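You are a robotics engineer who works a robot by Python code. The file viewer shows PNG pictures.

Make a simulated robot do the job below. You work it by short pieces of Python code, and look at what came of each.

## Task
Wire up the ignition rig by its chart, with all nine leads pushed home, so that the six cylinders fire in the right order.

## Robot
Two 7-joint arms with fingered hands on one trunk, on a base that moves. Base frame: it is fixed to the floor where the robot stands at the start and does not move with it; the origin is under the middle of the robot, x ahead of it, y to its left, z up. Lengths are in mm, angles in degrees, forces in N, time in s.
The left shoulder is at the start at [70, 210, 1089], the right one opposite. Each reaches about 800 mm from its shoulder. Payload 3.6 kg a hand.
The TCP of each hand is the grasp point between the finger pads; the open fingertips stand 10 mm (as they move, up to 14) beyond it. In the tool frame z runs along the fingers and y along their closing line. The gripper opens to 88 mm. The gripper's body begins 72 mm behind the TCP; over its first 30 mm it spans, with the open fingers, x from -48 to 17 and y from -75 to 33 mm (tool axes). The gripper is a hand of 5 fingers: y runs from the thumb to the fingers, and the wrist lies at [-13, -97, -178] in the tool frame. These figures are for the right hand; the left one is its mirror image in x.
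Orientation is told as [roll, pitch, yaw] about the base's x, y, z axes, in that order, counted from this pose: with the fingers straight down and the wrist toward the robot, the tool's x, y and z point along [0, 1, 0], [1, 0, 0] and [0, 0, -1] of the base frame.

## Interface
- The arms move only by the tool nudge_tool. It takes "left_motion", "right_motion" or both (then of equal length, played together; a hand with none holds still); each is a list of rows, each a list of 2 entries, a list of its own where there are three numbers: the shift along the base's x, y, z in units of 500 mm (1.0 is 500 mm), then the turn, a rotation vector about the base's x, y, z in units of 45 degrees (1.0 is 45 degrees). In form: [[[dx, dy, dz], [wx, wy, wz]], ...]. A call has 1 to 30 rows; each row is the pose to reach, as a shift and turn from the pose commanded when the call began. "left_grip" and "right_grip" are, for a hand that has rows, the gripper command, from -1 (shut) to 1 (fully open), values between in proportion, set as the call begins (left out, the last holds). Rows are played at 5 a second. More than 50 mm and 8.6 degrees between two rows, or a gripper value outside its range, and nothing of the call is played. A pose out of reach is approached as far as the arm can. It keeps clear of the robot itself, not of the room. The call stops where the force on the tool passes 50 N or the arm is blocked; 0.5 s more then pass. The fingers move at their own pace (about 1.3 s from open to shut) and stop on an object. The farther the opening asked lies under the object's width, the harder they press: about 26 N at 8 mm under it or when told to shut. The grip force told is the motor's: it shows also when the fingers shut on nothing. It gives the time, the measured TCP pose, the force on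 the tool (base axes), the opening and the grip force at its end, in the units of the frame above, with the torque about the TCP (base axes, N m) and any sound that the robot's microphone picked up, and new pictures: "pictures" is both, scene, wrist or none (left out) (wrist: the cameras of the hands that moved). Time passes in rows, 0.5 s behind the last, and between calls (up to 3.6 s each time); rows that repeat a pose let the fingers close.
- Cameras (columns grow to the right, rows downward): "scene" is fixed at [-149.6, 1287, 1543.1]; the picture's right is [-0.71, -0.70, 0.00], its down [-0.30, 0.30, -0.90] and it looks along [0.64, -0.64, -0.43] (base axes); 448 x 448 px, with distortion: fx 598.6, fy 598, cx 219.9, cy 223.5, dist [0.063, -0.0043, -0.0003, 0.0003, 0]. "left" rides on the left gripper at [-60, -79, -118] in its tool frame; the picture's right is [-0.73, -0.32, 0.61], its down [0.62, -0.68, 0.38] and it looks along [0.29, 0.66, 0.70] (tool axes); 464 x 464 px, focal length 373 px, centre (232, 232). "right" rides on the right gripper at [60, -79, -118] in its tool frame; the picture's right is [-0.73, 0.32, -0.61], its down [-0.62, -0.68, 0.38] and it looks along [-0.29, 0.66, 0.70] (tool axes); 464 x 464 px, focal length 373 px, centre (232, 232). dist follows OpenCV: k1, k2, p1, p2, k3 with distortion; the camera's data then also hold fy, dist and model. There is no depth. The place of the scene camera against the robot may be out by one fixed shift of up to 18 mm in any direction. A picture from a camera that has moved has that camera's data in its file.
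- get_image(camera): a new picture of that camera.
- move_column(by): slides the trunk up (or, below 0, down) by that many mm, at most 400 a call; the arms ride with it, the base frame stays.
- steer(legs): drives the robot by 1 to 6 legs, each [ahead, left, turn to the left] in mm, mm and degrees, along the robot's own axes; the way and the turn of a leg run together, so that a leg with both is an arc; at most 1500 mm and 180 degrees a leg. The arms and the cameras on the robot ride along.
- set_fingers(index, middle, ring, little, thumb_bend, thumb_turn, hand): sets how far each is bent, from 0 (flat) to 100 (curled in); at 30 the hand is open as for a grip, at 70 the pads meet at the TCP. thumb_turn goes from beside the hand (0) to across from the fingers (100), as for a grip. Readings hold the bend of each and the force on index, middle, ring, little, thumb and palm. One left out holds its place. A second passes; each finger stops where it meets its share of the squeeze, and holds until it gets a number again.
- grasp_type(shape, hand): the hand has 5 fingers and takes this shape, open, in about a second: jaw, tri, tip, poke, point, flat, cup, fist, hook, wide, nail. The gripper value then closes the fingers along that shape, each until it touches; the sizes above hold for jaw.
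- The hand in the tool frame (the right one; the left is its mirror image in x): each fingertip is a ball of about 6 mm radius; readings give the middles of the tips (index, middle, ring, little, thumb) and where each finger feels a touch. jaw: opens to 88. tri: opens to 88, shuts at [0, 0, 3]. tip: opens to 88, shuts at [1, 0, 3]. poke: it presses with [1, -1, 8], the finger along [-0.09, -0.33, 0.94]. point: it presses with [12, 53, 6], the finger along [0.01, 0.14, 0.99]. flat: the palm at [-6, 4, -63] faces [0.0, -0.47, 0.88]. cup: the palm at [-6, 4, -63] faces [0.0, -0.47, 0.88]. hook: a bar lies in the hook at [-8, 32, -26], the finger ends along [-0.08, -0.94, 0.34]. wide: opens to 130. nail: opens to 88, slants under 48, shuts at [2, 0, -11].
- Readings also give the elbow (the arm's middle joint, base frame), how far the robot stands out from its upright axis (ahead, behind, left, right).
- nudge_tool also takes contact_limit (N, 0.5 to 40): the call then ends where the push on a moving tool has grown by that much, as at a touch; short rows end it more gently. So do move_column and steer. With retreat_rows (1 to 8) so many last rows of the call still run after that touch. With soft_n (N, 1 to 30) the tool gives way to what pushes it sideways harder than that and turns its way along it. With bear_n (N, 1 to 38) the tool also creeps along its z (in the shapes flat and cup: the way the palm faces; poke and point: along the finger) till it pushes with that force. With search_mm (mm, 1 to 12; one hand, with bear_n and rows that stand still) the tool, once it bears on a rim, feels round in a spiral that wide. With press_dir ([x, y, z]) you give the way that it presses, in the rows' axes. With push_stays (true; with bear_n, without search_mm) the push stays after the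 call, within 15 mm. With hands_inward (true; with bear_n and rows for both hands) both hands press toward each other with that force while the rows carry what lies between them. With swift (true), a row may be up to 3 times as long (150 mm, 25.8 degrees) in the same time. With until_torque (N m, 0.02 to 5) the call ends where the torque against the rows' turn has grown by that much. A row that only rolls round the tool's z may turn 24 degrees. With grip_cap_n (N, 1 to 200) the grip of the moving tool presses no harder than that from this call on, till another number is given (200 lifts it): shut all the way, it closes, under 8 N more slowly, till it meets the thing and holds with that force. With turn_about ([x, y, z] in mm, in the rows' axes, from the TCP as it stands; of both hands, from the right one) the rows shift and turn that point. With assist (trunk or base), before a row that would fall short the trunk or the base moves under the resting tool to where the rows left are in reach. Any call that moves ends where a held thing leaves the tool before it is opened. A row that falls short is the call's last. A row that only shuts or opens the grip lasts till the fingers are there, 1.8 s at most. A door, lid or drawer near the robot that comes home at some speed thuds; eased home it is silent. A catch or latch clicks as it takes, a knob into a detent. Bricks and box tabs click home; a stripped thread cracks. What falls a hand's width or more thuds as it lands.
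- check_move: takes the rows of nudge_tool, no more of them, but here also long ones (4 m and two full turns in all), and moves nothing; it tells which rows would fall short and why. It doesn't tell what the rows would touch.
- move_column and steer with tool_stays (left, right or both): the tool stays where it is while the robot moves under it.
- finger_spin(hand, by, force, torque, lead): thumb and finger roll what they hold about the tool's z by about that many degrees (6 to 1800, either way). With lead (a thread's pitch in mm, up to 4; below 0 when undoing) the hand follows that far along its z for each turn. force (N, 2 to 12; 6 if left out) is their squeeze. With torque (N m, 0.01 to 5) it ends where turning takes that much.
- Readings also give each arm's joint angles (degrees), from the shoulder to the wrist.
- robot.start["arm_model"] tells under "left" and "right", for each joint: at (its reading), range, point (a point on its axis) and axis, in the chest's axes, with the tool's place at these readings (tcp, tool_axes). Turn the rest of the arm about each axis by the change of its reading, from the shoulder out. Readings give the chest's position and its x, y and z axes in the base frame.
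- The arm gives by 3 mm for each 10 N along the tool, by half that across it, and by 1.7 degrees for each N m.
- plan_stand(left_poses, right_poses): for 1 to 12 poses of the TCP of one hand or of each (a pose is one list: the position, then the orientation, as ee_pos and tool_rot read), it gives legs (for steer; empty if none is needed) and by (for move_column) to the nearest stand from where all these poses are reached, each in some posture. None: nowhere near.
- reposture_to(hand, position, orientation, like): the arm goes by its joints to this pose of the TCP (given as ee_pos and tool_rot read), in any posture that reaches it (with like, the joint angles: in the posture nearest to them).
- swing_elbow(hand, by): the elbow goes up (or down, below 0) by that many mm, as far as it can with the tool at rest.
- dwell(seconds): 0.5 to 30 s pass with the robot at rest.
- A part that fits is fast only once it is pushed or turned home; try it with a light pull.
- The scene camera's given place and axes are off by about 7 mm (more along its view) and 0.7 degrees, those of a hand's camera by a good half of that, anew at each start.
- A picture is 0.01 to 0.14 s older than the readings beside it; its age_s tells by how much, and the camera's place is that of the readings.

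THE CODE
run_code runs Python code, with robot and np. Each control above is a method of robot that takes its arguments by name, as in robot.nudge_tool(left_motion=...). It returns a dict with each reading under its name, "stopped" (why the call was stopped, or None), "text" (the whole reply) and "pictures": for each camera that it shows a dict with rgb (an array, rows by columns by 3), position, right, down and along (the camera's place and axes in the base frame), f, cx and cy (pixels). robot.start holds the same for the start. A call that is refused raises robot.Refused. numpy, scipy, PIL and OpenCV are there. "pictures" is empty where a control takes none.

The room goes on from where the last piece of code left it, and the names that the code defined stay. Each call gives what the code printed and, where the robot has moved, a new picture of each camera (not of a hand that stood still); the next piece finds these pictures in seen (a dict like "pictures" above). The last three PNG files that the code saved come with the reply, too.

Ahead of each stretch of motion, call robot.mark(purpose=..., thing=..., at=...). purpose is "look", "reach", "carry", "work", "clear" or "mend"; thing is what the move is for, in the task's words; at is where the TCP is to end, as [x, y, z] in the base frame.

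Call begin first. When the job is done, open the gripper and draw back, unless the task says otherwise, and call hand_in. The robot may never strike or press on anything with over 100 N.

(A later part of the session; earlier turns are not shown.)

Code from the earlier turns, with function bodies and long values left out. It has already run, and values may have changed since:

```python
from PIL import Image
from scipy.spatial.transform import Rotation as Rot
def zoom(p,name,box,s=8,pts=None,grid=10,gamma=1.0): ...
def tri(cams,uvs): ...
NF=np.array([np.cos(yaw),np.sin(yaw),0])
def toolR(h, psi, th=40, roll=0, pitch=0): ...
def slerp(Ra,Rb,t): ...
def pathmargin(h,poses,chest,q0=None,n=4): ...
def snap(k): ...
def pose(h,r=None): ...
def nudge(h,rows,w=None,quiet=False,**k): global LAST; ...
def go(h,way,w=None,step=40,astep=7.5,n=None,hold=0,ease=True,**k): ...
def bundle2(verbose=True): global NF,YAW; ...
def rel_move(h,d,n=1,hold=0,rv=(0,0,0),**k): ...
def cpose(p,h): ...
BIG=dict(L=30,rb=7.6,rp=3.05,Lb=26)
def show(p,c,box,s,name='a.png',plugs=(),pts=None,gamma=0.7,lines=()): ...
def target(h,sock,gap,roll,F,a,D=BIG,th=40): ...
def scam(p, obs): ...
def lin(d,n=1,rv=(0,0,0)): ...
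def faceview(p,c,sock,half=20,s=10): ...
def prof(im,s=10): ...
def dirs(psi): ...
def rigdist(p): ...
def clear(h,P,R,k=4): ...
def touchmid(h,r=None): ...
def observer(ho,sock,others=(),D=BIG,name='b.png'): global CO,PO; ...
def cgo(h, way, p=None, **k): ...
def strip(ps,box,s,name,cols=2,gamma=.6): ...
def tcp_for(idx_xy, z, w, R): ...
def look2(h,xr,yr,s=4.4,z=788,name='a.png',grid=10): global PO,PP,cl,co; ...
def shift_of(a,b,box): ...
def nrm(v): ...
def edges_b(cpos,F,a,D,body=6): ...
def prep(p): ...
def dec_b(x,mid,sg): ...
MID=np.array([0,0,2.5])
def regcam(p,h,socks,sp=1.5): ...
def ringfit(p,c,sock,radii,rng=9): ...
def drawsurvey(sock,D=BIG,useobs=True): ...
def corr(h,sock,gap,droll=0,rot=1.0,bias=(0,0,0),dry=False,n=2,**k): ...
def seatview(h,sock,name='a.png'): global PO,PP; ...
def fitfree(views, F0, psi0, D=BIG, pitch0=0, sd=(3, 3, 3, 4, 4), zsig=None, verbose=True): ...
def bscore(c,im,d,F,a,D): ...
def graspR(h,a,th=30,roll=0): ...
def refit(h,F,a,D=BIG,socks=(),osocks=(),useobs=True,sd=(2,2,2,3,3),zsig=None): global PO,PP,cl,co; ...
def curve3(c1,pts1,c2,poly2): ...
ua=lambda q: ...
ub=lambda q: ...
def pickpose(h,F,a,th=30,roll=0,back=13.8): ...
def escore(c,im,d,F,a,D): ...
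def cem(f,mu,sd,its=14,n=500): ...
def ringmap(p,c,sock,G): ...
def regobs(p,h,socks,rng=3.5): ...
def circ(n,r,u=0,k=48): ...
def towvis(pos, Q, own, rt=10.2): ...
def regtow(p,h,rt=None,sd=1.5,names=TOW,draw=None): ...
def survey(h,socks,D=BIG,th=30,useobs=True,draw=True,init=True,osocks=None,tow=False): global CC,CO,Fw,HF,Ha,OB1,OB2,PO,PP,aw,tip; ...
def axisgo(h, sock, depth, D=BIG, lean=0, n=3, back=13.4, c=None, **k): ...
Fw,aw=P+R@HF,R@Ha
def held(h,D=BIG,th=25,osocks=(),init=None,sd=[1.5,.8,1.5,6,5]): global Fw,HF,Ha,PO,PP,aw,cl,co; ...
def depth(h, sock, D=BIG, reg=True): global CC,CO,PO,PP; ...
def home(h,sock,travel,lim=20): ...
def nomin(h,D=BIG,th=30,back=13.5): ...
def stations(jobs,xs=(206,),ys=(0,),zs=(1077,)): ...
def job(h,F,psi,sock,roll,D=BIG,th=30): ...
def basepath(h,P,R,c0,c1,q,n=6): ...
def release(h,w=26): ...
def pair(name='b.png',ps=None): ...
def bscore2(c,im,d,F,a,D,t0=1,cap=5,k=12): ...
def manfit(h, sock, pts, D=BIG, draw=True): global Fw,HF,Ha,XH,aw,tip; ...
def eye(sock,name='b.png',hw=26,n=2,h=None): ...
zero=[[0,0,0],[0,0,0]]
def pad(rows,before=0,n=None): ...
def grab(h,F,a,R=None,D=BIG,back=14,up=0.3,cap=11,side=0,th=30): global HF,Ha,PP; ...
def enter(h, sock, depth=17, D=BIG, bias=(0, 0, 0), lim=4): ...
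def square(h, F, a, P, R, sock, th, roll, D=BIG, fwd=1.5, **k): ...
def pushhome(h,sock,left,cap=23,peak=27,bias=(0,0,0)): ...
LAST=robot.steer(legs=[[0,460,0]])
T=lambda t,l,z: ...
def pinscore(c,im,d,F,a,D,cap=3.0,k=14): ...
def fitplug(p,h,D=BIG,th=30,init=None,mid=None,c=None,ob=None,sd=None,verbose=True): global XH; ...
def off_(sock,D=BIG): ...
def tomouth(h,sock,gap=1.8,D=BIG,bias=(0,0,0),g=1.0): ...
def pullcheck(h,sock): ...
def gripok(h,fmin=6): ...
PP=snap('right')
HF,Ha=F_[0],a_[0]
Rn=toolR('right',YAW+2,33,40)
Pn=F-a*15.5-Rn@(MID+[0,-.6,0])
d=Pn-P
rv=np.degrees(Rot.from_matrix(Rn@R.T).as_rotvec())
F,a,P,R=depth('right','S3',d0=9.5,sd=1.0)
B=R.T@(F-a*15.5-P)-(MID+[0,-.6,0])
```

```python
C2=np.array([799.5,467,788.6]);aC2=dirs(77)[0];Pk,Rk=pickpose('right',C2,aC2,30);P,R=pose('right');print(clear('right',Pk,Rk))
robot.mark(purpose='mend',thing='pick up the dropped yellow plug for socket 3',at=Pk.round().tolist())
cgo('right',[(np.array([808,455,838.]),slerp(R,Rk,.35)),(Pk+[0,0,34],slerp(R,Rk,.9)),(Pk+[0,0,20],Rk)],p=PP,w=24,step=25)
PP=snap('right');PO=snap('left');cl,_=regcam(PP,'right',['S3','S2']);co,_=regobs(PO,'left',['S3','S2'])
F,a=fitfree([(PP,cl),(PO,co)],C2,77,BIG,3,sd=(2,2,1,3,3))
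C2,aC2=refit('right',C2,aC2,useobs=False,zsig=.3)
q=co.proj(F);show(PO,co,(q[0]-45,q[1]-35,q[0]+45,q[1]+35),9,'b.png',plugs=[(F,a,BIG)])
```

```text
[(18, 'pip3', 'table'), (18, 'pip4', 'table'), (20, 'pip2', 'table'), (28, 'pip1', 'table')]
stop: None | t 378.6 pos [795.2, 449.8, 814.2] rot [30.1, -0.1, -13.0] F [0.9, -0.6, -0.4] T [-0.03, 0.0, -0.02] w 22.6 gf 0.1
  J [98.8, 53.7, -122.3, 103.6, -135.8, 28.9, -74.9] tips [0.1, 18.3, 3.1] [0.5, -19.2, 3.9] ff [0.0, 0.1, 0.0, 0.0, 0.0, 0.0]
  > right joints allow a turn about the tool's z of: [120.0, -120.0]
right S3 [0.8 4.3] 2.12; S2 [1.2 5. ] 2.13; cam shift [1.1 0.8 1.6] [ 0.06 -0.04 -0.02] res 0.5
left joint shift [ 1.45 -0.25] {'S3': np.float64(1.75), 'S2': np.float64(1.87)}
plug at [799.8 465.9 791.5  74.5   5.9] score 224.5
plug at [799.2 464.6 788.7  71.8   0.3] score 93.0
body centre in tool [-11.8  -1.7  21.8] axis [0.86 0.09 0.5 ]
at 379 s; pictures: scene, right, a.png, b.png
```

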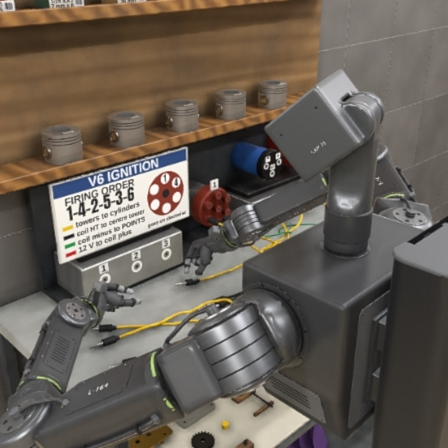

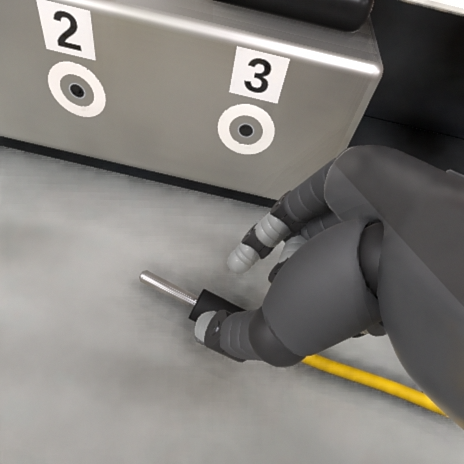

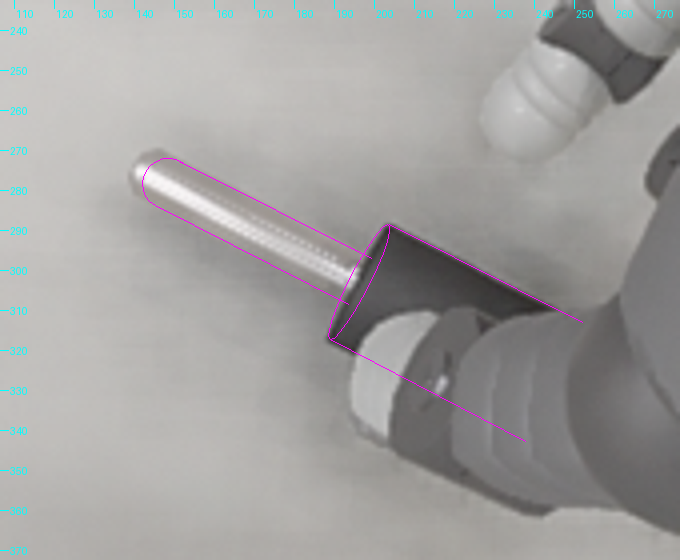

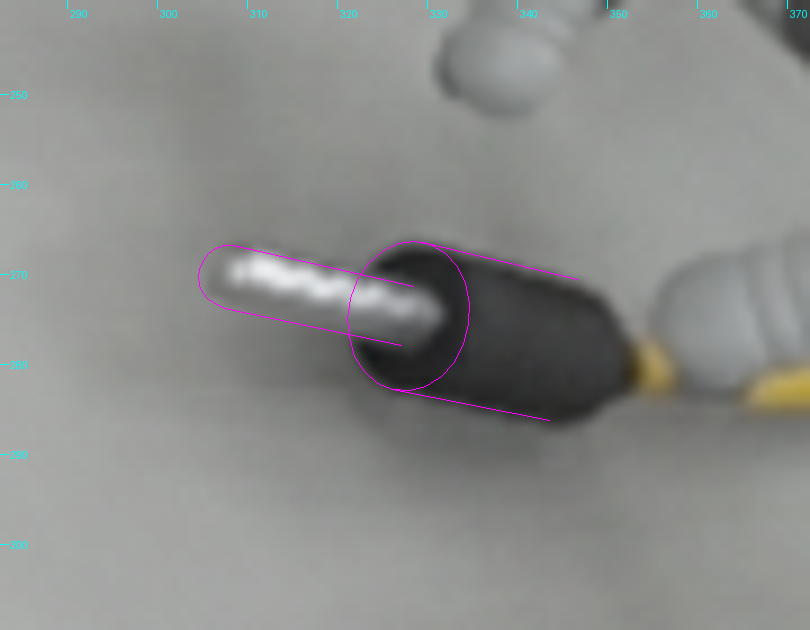

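```python
C2=np.array([798.8,465.2,790]);aC2=dirs(74.5)[0]
grab('right',C2,aC2,up=.9,back=15)
```

```text
down: True [794.0, 450.1, 790.9] [0.1, 0.1, -0.6] []
stop: None | t 382.6 pos [793.9, 449.9, 792.0] rot [29.9, -0.1, -15.2] F [-0.6, -1.0, 0.6] T [-0.01, 0.0, 0.0] w 12.4 gf 10.5
  J [93.5, 53.6, -119.5, 103.0, -142.2, 30.7, -69.6] tips [2.4, 10.0, 3.3] [-0.5, -11.8, 2.0] ff [9.4, 0.0, 0.0, 0.0, 9.4, 0.1]
  > right_touch: [[1.2, 7.1, 1.7], -, -, -, [0.2, -8.3, 2.3]]
  > right joints allow a turn about the tool's z of: [130.0, -120.0]
plug fit [behind,dy,dn,tilt,yaw] [15.5 -1.5 -0.7 21.1 -1.4] score [96.2]
at 383 s; pictures: scene, right, a.png
```

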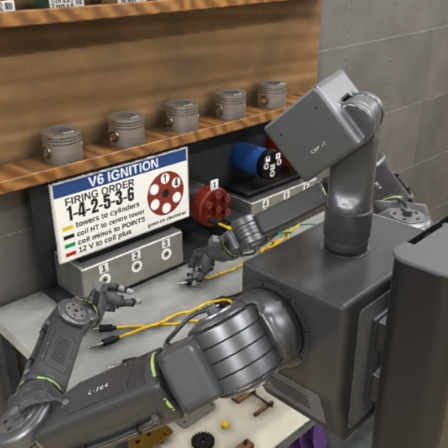

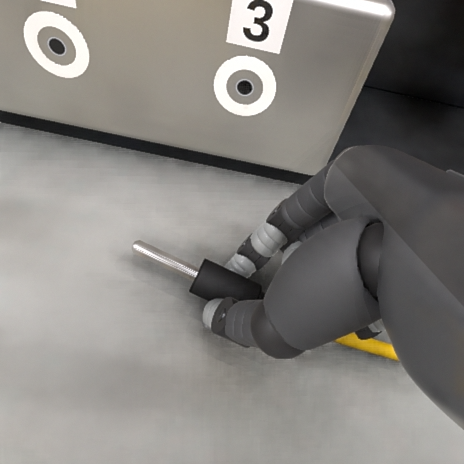

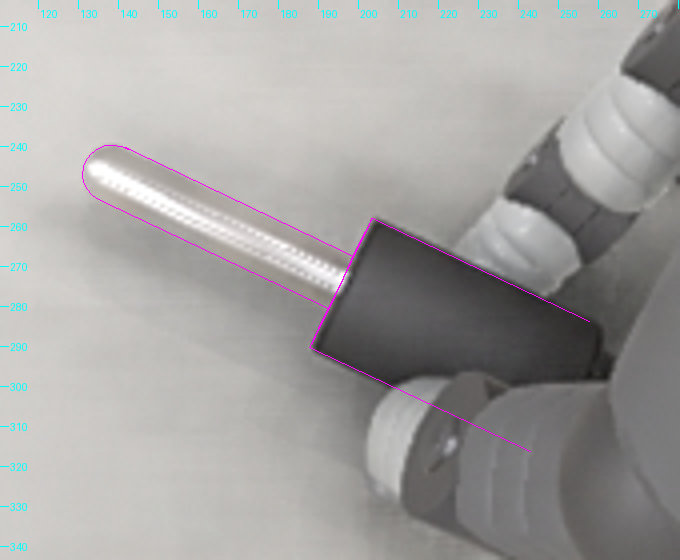

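```python
robot.mark(purpose='mend',thing='draw slack of the lead for cylinder 3 out of the tangle',at=[790,560,820])
P,R=pose('right')
go('right',[(P+[0,6,12],R),(P+[0,40,24],R),(P+[-5,110,28],R)],step=12,contact_limit=4.5,w=0,grip_cap_n=13)
PS=snap('scene');zoom(PS,'a.png',(140,195,330,310),7)
```

```text
stop: None | t 387.9 pos [788.5, 558.9, 820.4] rot [29.9, -0.1, -15.2] F [-0.3, -1.3, -0.6] T [-0.01, -0.01, -0.02] w 12.3 gf 6.4
  J [93.3, 40.2, -113.5, 106.2, -142.8, 45.4, -59.9] tips [2.4, 10.0, 3.3] [1.5, -11.1, 2.0] ff [4.2, 0.1, 0.0, 0.0, 3.9, 0.0]
  > right_touch: [[1.8, 6.5, 1.4], -, -, -, [2.4, -5.9, -0.2]]
  > right joints allow a turn about the tool's z of: [130.0, -150.0]
at 388 s; pictures: scene, right, a.png
```

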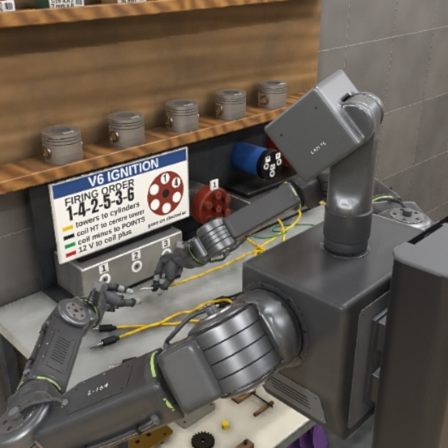

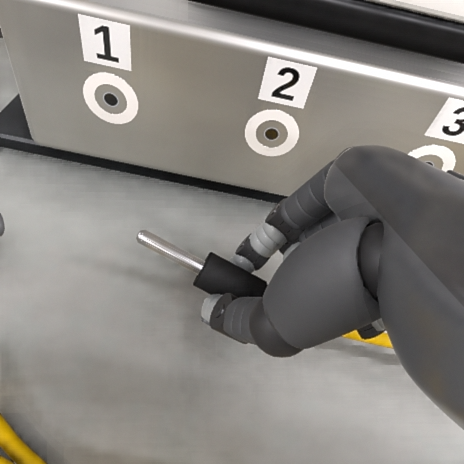

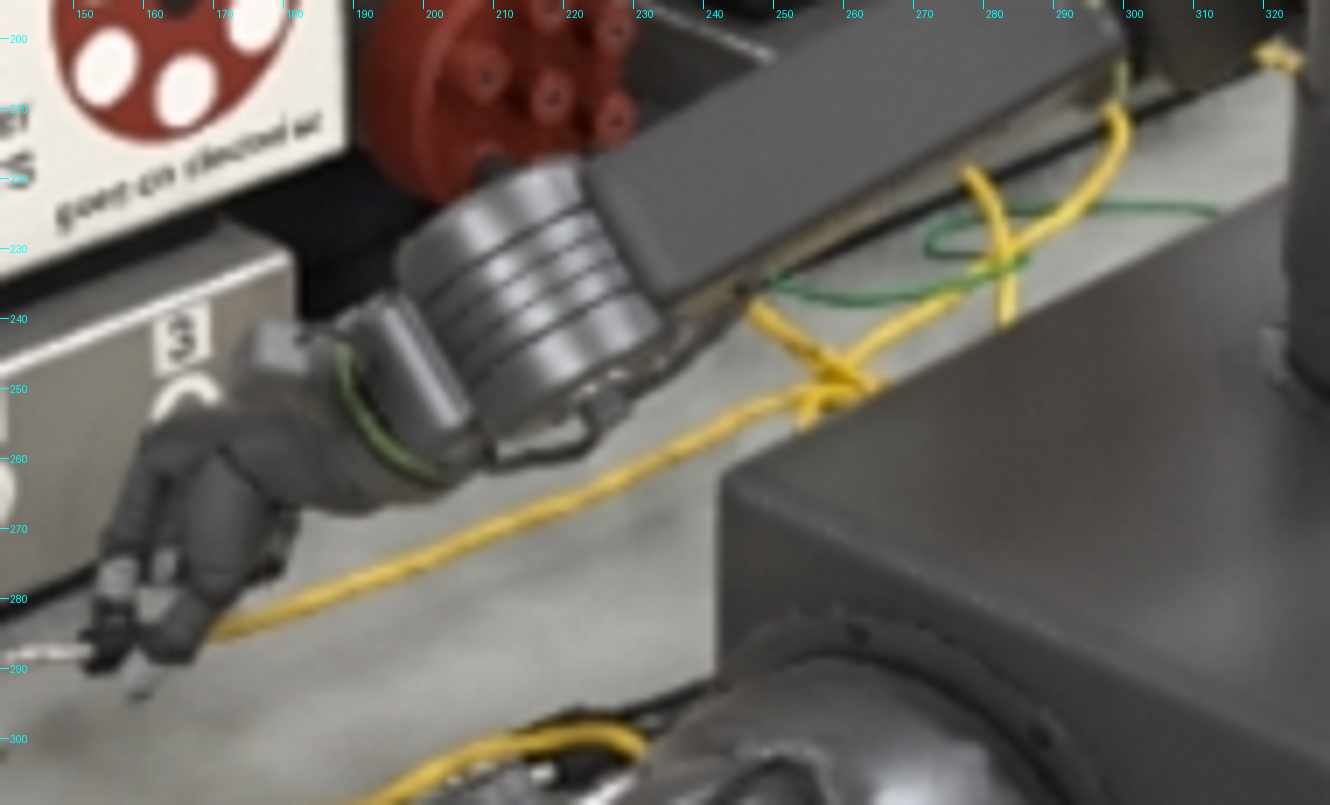

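```python
print(LAST['text'])
held('right',osocks=['S3','S2'],th=22)
pair()
p=snap('scene');Image.fromarray(np.asarray(p['rgb']).astype(np.uint8)).resize((896,896),Image.BICUBIC).save('c.png')
```

```text
time_s: 387.9
left_ee_pos: [757.0, 652.7, 855.1]
left_tool_rot: [-68.7, -1.9, -15.4]
left_wrist_force: [0.6, -0.2, 0.3]
left_wrist_torque: [-0.01, -0.02, -0.03]
left_gripper_width: 28.2
left_gripper_force: 0.1
left_shape: tip
left_bend: [58.0, 93.0, 95.0, 96.0, 57.0, 100.0]
left_finger forces: [0.1, 0.0, 0.0, 0.0, 0.1, 0.0]
left_fingertips: [[-0.2, 19.5, 3.3], [7.4, -3.2, -40.5], [20.5, -6.3, -46.9], [29.8, -6.9, -52.5], [0.0, -19.7, 2.4]]
left_joint angles: [49.5, 40.1, -62.1, 91.9, 112.9, -26.6, 19.3]
left_elbow: [476.4, 1029.8, 921.6]
right_ee_pos: [788.5, 558.9, 820.4]
right_tool_rot: [29.9, -0.1, -15.2]
right_wrist_force: [-0.3, -1.3, -0.6]
right_wrist_torque: [-0.01, -0.01, -0.02]
right_gripper_width: 12.3
right_gripper_force: 6.4
right_shape: tip
right_bend: [67.0, 100.0, 100.0, 100.0, 64.0, 100.0]
right_finger forces: [4.2, 0.1, 0.0, 0.0, 3.9, 0.0]
right_fingertips: [[2.4, 10.0, 3.3], [-6.8, -1.4, -49.5], [-21.2, -3.8, -55.0], [-31.5, -4.7, -58.9], [1.5, -11.1, 2.0]]
right_touch: [[1.8, 6.5, 1.4], -, -, -, [2.4, -5.9, -0.2]]
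right_joint angles: [93.3, 40.2, -113.5, 106.2, -142.8, 45.4, -59.9]
right_elbow: [530.7, 258.3, 1074.0]
right joints allow a turn about the tool's z of: [130.0, -150.0]
trunk travel left (down, up): [-610.0, 330.0]
robot x, y, heading: [212.6, 638.5, 0.2]
stands out: [612.0, 267.0, 465.0, 461.0]
chest position: [211.6, 640.3, 1073.9]
chest axes: [[1.0, 0.0019, -0.0032], [-0.0019, 1.0, 0.0002], [0.0032, -0.0002, 1.0]]
left joint shift [ 1.2  -0.15] {'S3': np.float64(1.72), 'S2': np.float64(1.77)}
plug fit [behind,dy,dn,tilt,yaw] [14.6 -0.7 -6.9  9.5 -7.7] score [159.1, 159.1, 160.0]
at 394 s; pictures: a.png, b.png, c.png
```

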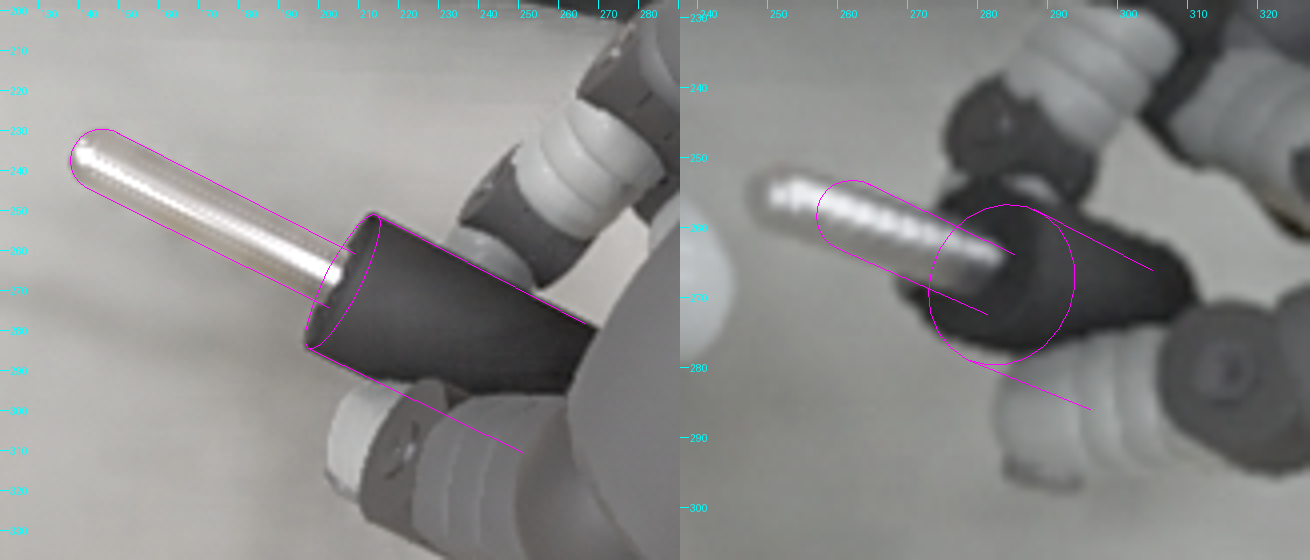

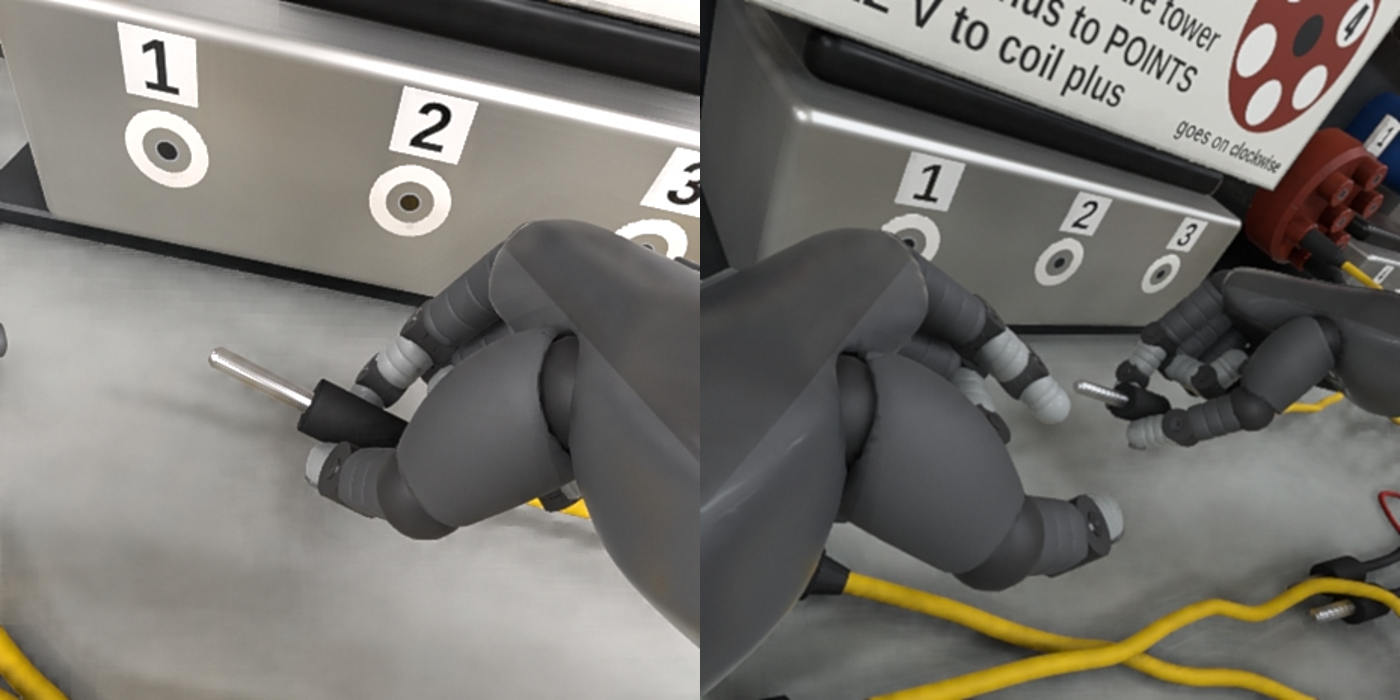

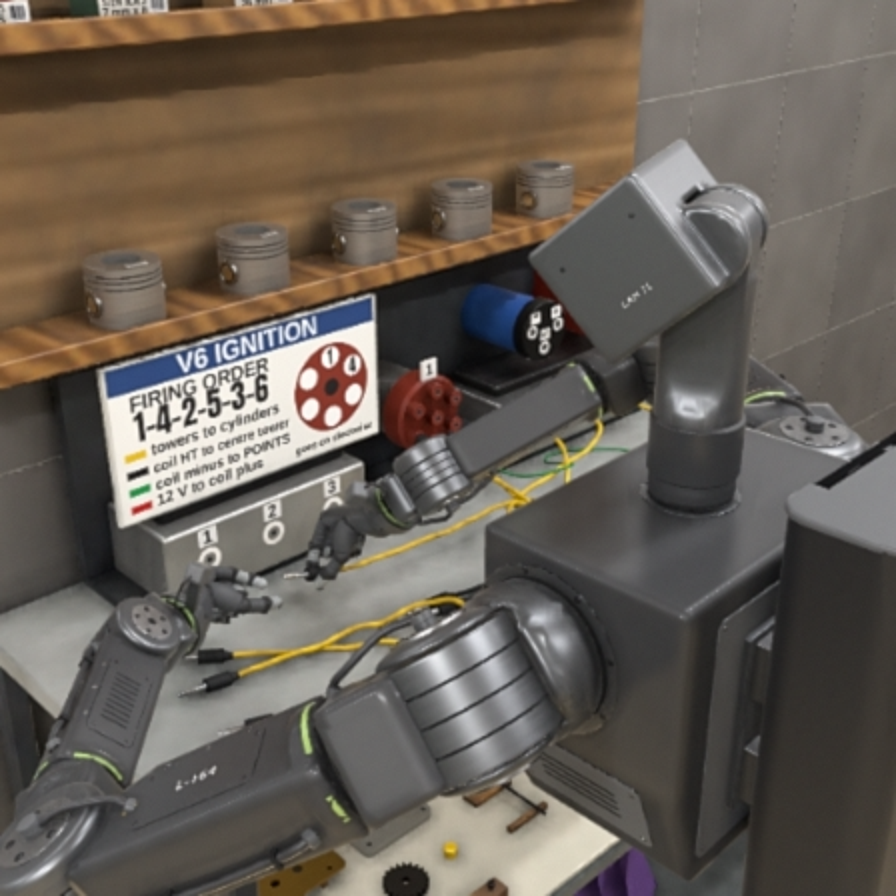

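```python
P,R=pose('right')
Pn=np.array([782,522,797.]);Rn=toolR('right',74,30)
robot.mark(purpose='mend',thing='yellow plug for cylinder 3: rest it and pinch it anew',at=[782,522,790])
go('right',[(Pn+[0,0,6],Rn)],step=22,quiet=True)
rel_move('right',[0,0,-15],n=3,contact_limit=2.5)
print([l for l in LAST['text'].split('\n') if 'touch' in l or 'finger forces' in l])
held('right',osocks=['S3','S2'],th=25,init=[14.6,-.7,-4,25,-3],sd=[2,1,2,6,5])
```

```text
stop: stopped in row 3 (right hand): the force on the tool changed by as much as was asked; the commanded pose now lies on the row's line, as far along as the tool got | t 396.3 pos [779.9, 523.5, 790.1] rot [30.0, 0.0, -16.2] F [0.0, -0.9, 0.1] T [0.01, 0.01, 0.02] w 7.9 gf 7.8
  J [89.2, 45.5, -114.1, 106.8, -148.3, 42.5, -59.5] tips [0.8, 7.5, 3.2] [1.2, -10.0, 2.3] ff [5.6, 0.1, 0.0, 0.0, 6.2, 0.1]
  > right_touch: [[1.1, 6.1, -1.1], -, -, -, [0.2, -6.3, -1.9]]
  > right joints allow a turn about the tool's z of: [140.0, -140.0]
  > stopped in row 3 (right hand): the force on the tool changed by as much as was asked; the commanded pose now lies on the row's line, as far along as the tool got
['left_finger forces: [0.0, 0.0, 0.0, 0.0, 0.0, 0.0]', 'right_finger forces: [5.6, 0.1, 0.0, 0.0, 6.2, 0.1]', 'right_touch: [[1.1, 6.1, -1.1], -, -, -, [0.2, -6.3, -1.9]]']
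left joint shift [ 1.45 -0.25] {'S3': np.float64(1.81), 'S2': np.float64(1.87)}
plug fit [behind,dy,dn,tilt,yaw] [14.5 -1.1 -8.9  9.3 -8.2] score [152.8, 152.9, 152.7]
at 396 s; pictures: scene, right, a.png
```

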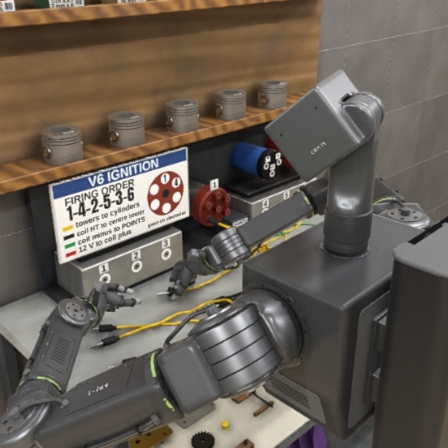

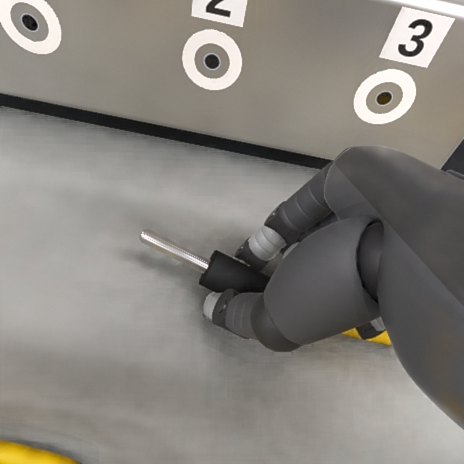

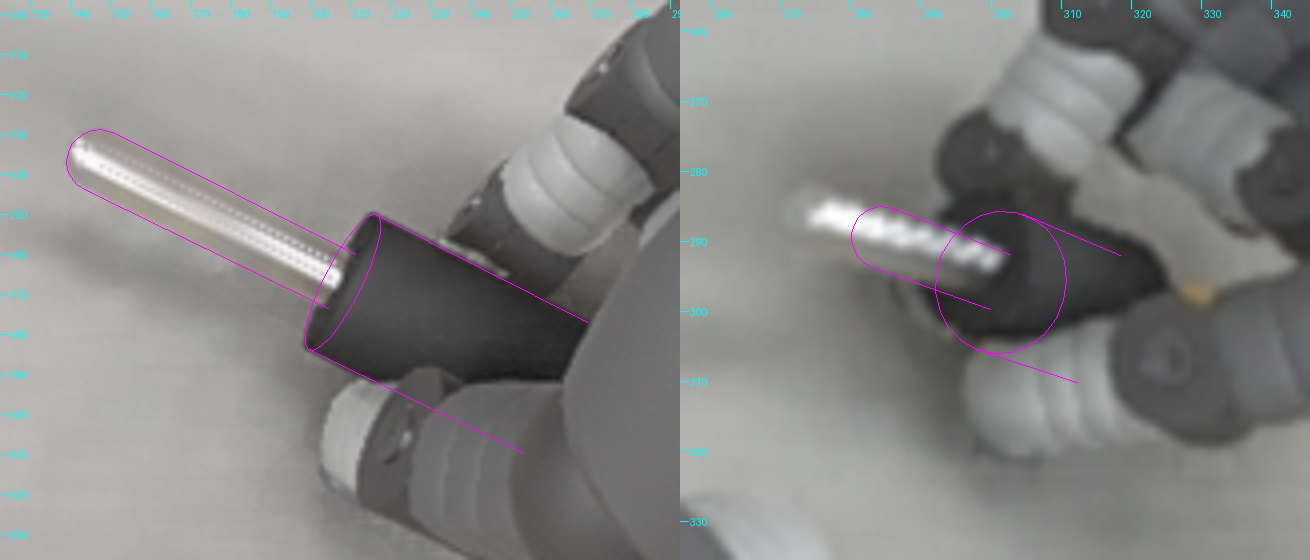

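```python
rel_move('right',[0,0,1.2],n=1,hold=3,w=25)
F,a=refit('right',np.array([785,538,788.2]),dirs(72)[0],useobs=True,osocks=['S3','S2'],sd=(3,4,1,6,2),zsig=.5)
```

```text
stop: None | t 397.7 pos [782.6, 523.6, 790.0] rot [30.0, -0.1, -16.2] F [0.3, -0.2, 0.3] T [0.04, -0.03, 0.0] w 25.6 gf 0.1
  J [89.3, 45.5, -114.1, 106.9, -148.1, 42.6, -59.5] tips [0.2, 17.7, 2.5] [0.4, -18.4, 1.6] ff [0.0, 0.0, 0.0, 0.0, 0.0, 0.0]
  > right joints allow a turn about the tool's z of: [130.0, -140.0]
left S3 [ 1.2 -0.2] 1.80; S2 [ 1.4 -0.1] 1.86; cam shift [ 0.5  0.8 -0.5] [ 0.02  0.   -0.  ] res 0.3
plug at [782.6 518.  789.   78.5   0.8] score 162.7
body centre in tool [-17.2   2.5  -7.6] axis [ 0.87 -0.08  0.49]
at 398 s; pictures: scene, right, a.png
```

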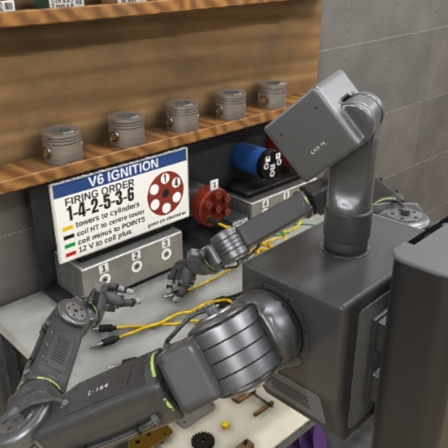

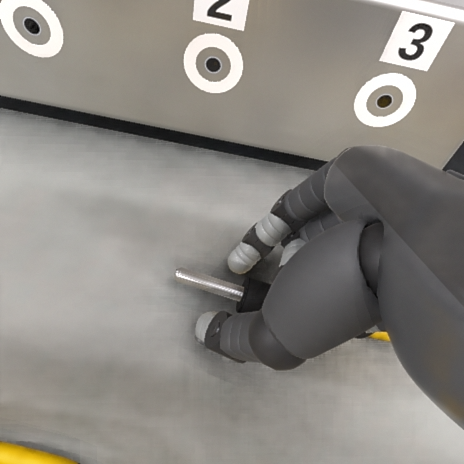

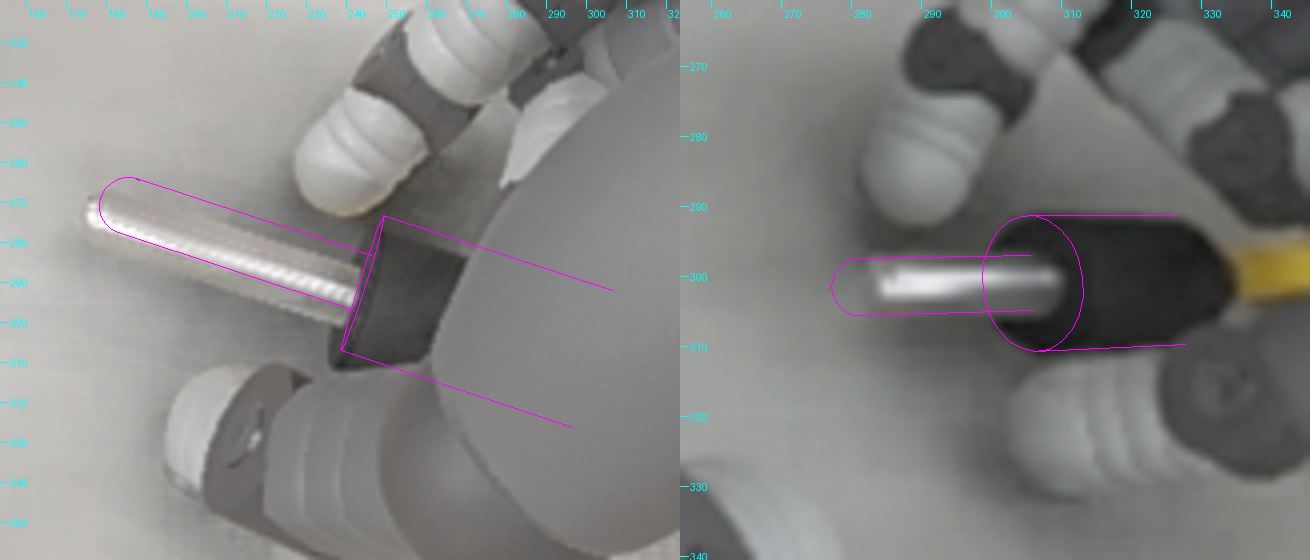

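```python
F,a=refit('right',np.array([781,518,788.2]),dirs(78)[0],useobs=False,sd=(2,3,1,6,2),zsig=.3)
show(PO,co,(260,260,350,340),8,'b.png',plugs=[(F,a,BIG)])
```

```text
plug at [781.5 519.6 788.   77.8  -0. ] score 64.1
body centre in tool [-16.5   0.8  -6.3] axis [ 0.86 -0.07  0.5 ]
at 398 s; pictures: a.png, b.png
```

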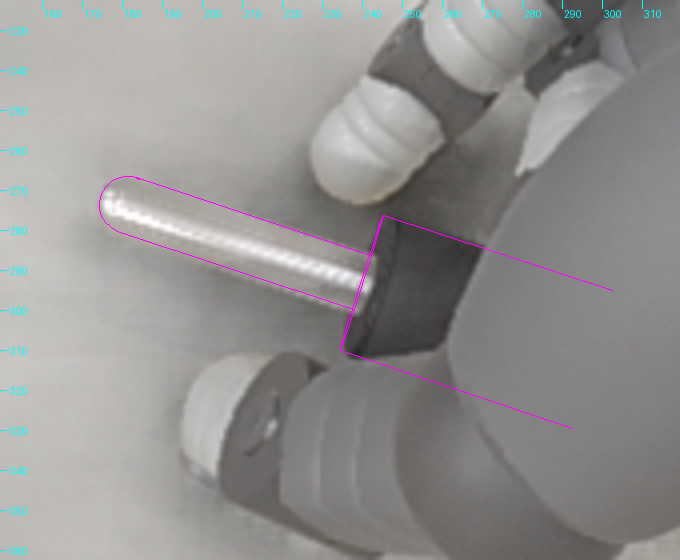

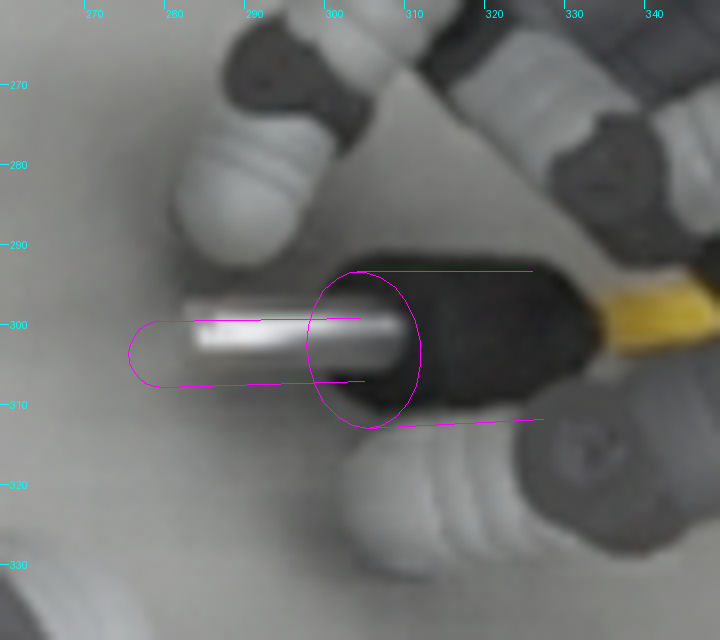

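```python
t=tri([cl,co],[(174.5,272.5),(281.5,299.5)]);f=tri([cl,co],[(240,293),(305,300.5)])
print(t,f,np.linalg.norm(t-f),np.degrees(np.arctan2((t-f)[1],(t-f)[0])),np.degrees(np.arcsin(nrm(t-f)[2])))
for q,p_ in((t,'tip'),(f,'face')): print(p_,cl.proj(q),co.proj(q))
P,R=cpose(PP,'right');print(P,co.proj(P+R@np.array([0.2,17.7,2.5])),co.proj(P+R@np.array([0.4,-18.4,1.6])))
```

```text
[785.88409086 548.62430396 792.84700891] [781.97855149 519.66076842 789.21268927] 29.45077091465607 82.32036868421326 7.0885524462808105
tip [175.34324396 268.9109285 ] [281.89072194 301.6084822 ]
face [240.48110809 290.70983481] [305.26356691 301.76387312]
[782.69951681 523.43662558 790.85630439] [290.52856546 285.15879972] [312.20249086 320.75815226]
at 398 s; pictures: none, as the robot has not moved
```

```python
F=np.array([781.7,519.6,788.2]);a=dirs(80)[0]
robot.mark(purpose='mend',thing='yellow plug for cylinder 3: pinch anew',at=[779,505,790])
R=graspR('right',a,30);Pk=F-a*14.5-R@(MID+[0,-.6,0]);Pk[2]=791.3
cgo('right',[(Pk,R)],p=PP,step=10,contact_limit=2.5,quiet=True)
print(LAST['stopped'],LAST['right_ee_pos'],LAST['right_wrist_force'],LAST['right_finger forces'])
rel_move('right',[0,0,0],n=1,hold=3,w=0,grip_cap_n=11)
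held('right',osocks=['S3','S2'],th=28,init=[14.5,-.6,0,28,0],sd=[1.5,.8,1.5,4,4])
```

```text
None [777.9, 504.3, 791.6] [-0.1, -0.6, 0.3] [0.0, 0.0, 0.0, 0.0, 0.1, 0.0]
stop: None | t 400.9 pos [778.0, 504.1, 791.3] rot [30.0, 0.1, -10.4] F [0.2, 0.2, 0.2] T [-0.01, -0.01, -0.01] w 13.3 gf 4.8
  J [91.6, 49.1, -117.0, 106.1, -144.4, 34.1, -67.9] tips [2.0, 11.5, 3.1] [0.1, -13.7, 1.5] ff [3.8, 0.1, 0.1, 0.1, 3.7, 0.1]
  > right_touch: [[0.7, 8.2, 1.2], -, -, -, [1.0, -8.2, 0.5]]
  > right joints allow a turn about the tool's z of: [130.0, -130.0]
left joint shift [ 1.3  -0.15] {'S3': np.float64(1.81), 'S2': np.float64(1.9)}
plug fit [behind,dy,dn,tilt,yaw] [ 13.7  -1.7  -1.2   7.4 -12.4] score [149.4, 143.9, 137.5]
at 401 s; pictures: scene, right, a.png
```

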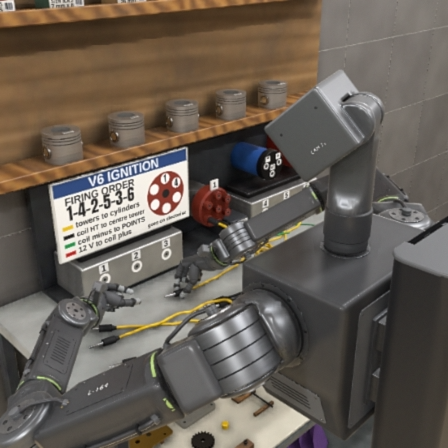

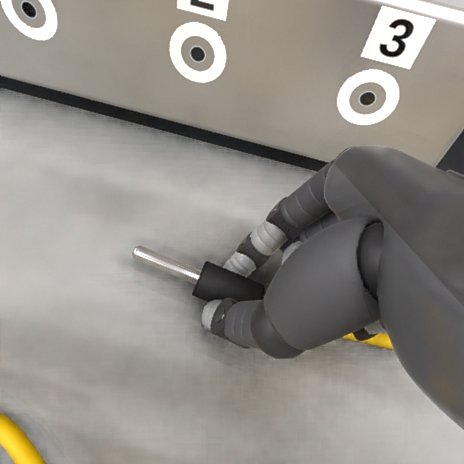

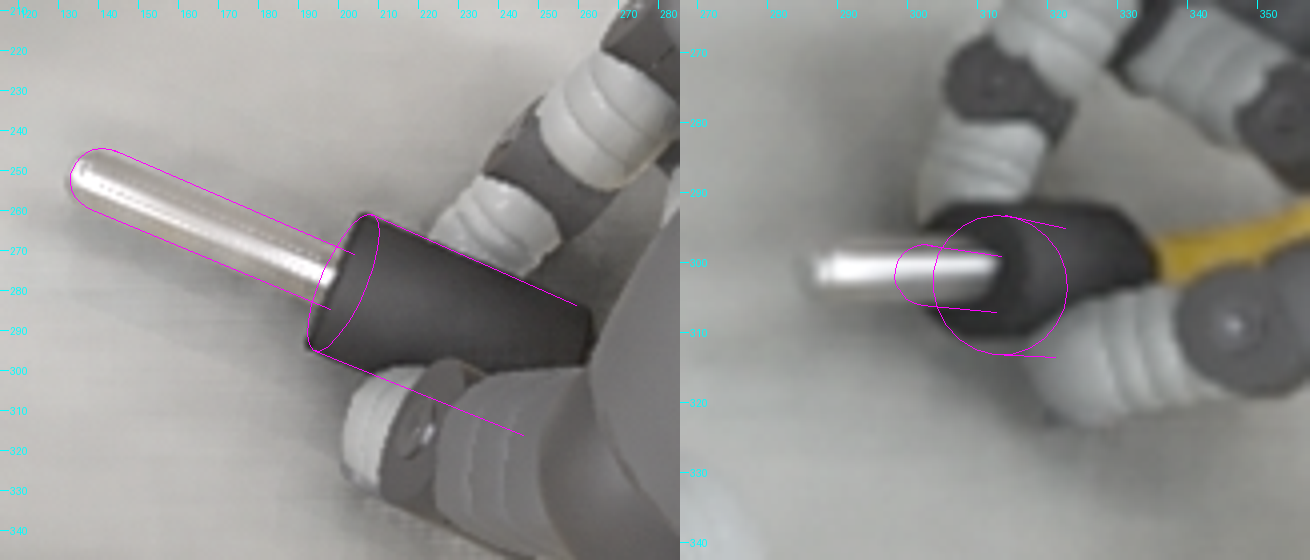

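```python
def man2(h,tipuv,faceuv,D=BIG):
    global HF,Ha,Fw,aw
    t=tri([cl,co],tipuv);f=tri([cl,co],faceuv);aw=nrm(t-f);Fw=f;P,R=cpose(PP,h);HF,Ha=R.T@(f-P),R.T@aw
    print('len',np.linalg.norm(t-f).round(1),'hdg',np.degrees(np.arctan2(aw[1],aw[0])).round(1),'pitch',np.degrees(np.arcsin(aw[2])).round(1),'face',f.round(1),'tool',HF.round(1),Ha.round(2),'tilt',np.degrees(np.arctan2(Ha[2],abs(Ha[0]))).round(1),'yaw',np.degrees(np.arcsin(Ha[1])).round(1))
man2('right',[(132.5,251.5),(285,301)],[(198,277),(311,300.5)])
r=robot.get_image(camera='right');print(r['text'][:1500])
```

```text
len 29.7 hdg 81.1 pitch 2.8 face [777.6 521.  794.6] tool [14.8 -3.6  3.6] [ 0.89 -0.02  0.46] tilt 27.3 yaw -1.4
taken
at 401 s; pictures: none, as the robot has not moved
```

```python
HF,Ha=fitplug(PP,'right',BIG,th=28,init=[14.5,-.6,0,28,0],sd=[1.5,.8,1.5,3,4])
chest=np.array(LAST['chest position'])
for roll in (15,20,25,30):
    Pt,Rt=target('right','S3',13,roll,HF,Ha,BIG,30)
    P,R=pose('right')
    way=[(np.array([772,485,812.]),toolR('right',58,30,roll*.25)),(Pt-NF*42+[0,0,0],toolR('right',12,30,roll*.9)),(Pt,Rt),(Pt+NF*45,Rt)]
    print(roll,Pt.round(),[ (round(m),q.tolist()) for m,q in pathmargin('right',[(P,R)]+way,chest,q0=LAST['right_joint angles'])][1:],clear('right',Pt+NF*45,Rt))
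```

```text
plug fit [behind,dy,dn,tilt,yaw] [14.  -1.4 -0.6 24.4 -2.7] score [91.4]
15 [821. 459. 840.] [(19, [77.0, 51.0, -94.0, 112.0, -145.0, 62.0, -60.0]), (8, [108.0, 34.0, -126.0, 108.0, -119.0, 73.0, -8.0]), (6, [108.0, 23.0, -128.0, 87.0, -99.0, 75.0, -10.0]), (7, [103.0, 19.0, -125.0, 72.0, -99.0, 74.0, -20.0])] [(6, 'cam', 'chart'), (9, 'pip1', 'bankL'), (16, 'th2', 'bankL'), (19, 'k1', 'bankL')]
20 [821. 459. 840.] [(20, [77.0, 51.0, -94.0, 112.0, -143.0, 61.0, -61.0]), (9, [106.0, 38.0, -122.0, 108.0, -118.0, 72.0, -10.0]), (8, [106.0, 27.0, -125.0, 88.0, -100.0, 73.0, -11.0]), (8, [102.0, 23.0, -121.0, 73.0, -99.0, 73.0, -20.0])] [(6, 'cam', 'chart'), (9, 'pip1', 'bankL'), (16, 'th2', 'bankL'), (19, 'k1', 'bankL')]
25 [821. 459. 839.] [(20, [77.0, 52.0, -94.0, 111.0, -141.0, 61.0, -62.0]), (11, [103.0, 42.0, -118.0, 107.0, -118.0, 70.0, -13.0]), (10, [105.0, 31.0, -121.0, 89.0, -101.0, 71.0, -12.0]), (10, [100.0, 26.0, -118.0, 74.0, -98.0, 71.0, -21.0])] [(6, 'cam', 'chart'), (9, 'pip1', 'bankL'), (16, 'th2', 'bankL'), (19, 'k1', 'bankL')]
30 [821. 458. 839.] [(21, [78.0, 52.0, -94.0, 111.0, -139.0, 60.0, -62.0]), (13, [100.0, 45.0, -114.0, 107.0, -117.0, 68.0, -15.0]), (12, [102.0, 35.0, -117.0, 90.0, -101.0, 69.0, -13.0]), (12, [99.0, 29.0, -115.0, 75.0, -98.0, 69.0, -22.0])] [(6, 'cam', 'chart'), (9, 'pip1', 'bankL'), (16, 'th2', 'bankL'), (20, 'k1', 'bankL')]
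at 401 s; pictures: none, as the robot has not moved
```

```python
roll=22
Pt,Rt=target('right','S3',13,roll,HF,Ha,BIG,30)
way=[(np.array([773,487,810.]),toolR('right',60,30,roll*.25)),(Pt-NF*40+[0,2,-2],toolR('right',12,28,roll*.9)),(Pt,Rt)]
robot.mark(purpose='carry',thing='yellow plug from tower 3 to socket 3',at=Pt.round().tolist())
cgo('right',way,p=PP,step=14,astep=6.5)
survey('right',['S3','S2'],BIG,th=26,osocks=['S3','S2'])
```

```text
stop: None | t 404.3 pos [821.7, 457.2, 840.9] rot [23.6, 22.2, -94.9] F [-0.6, -1.0, -0.1] T [-0.02, -0.01, 0.06] w 13.1 gf 5.4
  J [104.5, 30.8, -120.5, 89.4, -102.5, 73.7, -11.7] tips [0.0, 11.2, 2.8] [-0.8, -10.4, 2.1] ff [3.8, 0.0, 0.1, 0.0, 3.4, 0.1]
  > right_touch: [[0.1, 8.7, -0.2], -, -, -, [2.2, -5.3, 0.8]]
  > right joints allow a turn about the tool's z of: [360.0, -70.0]
right S3 [0.2 1.2] 1.57; cam shift [ 0.2 -0.4  0.1] [-0.01 -0.   -0.  ] res 0.0
left joint shift [ 1.25 -0.2 ] {'S3': np.float64(1.63), 'S2': np.float64(1.76)}
plug fit [behind,dy,dn,tilt,yaw] [ 14.8  -0.2  -4.2  28.  -21.3] score [99.6]
tip rel socket: in -13.1 left 8.9 up 6.2 | axis yaw 18.8 pitch 4.2
plug fit [behind,dy,dn,tilt,yaw] [ 14.8  -0.5  -4.7  25.9 -22.5] score [171.9, 171.8, 172.0]
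tip rel socket: in -13.5 left 9.2 up 8.4 | axis yaw 19.1 pitch 6.4
at 404 s; pictures: scene, right, a.png
```

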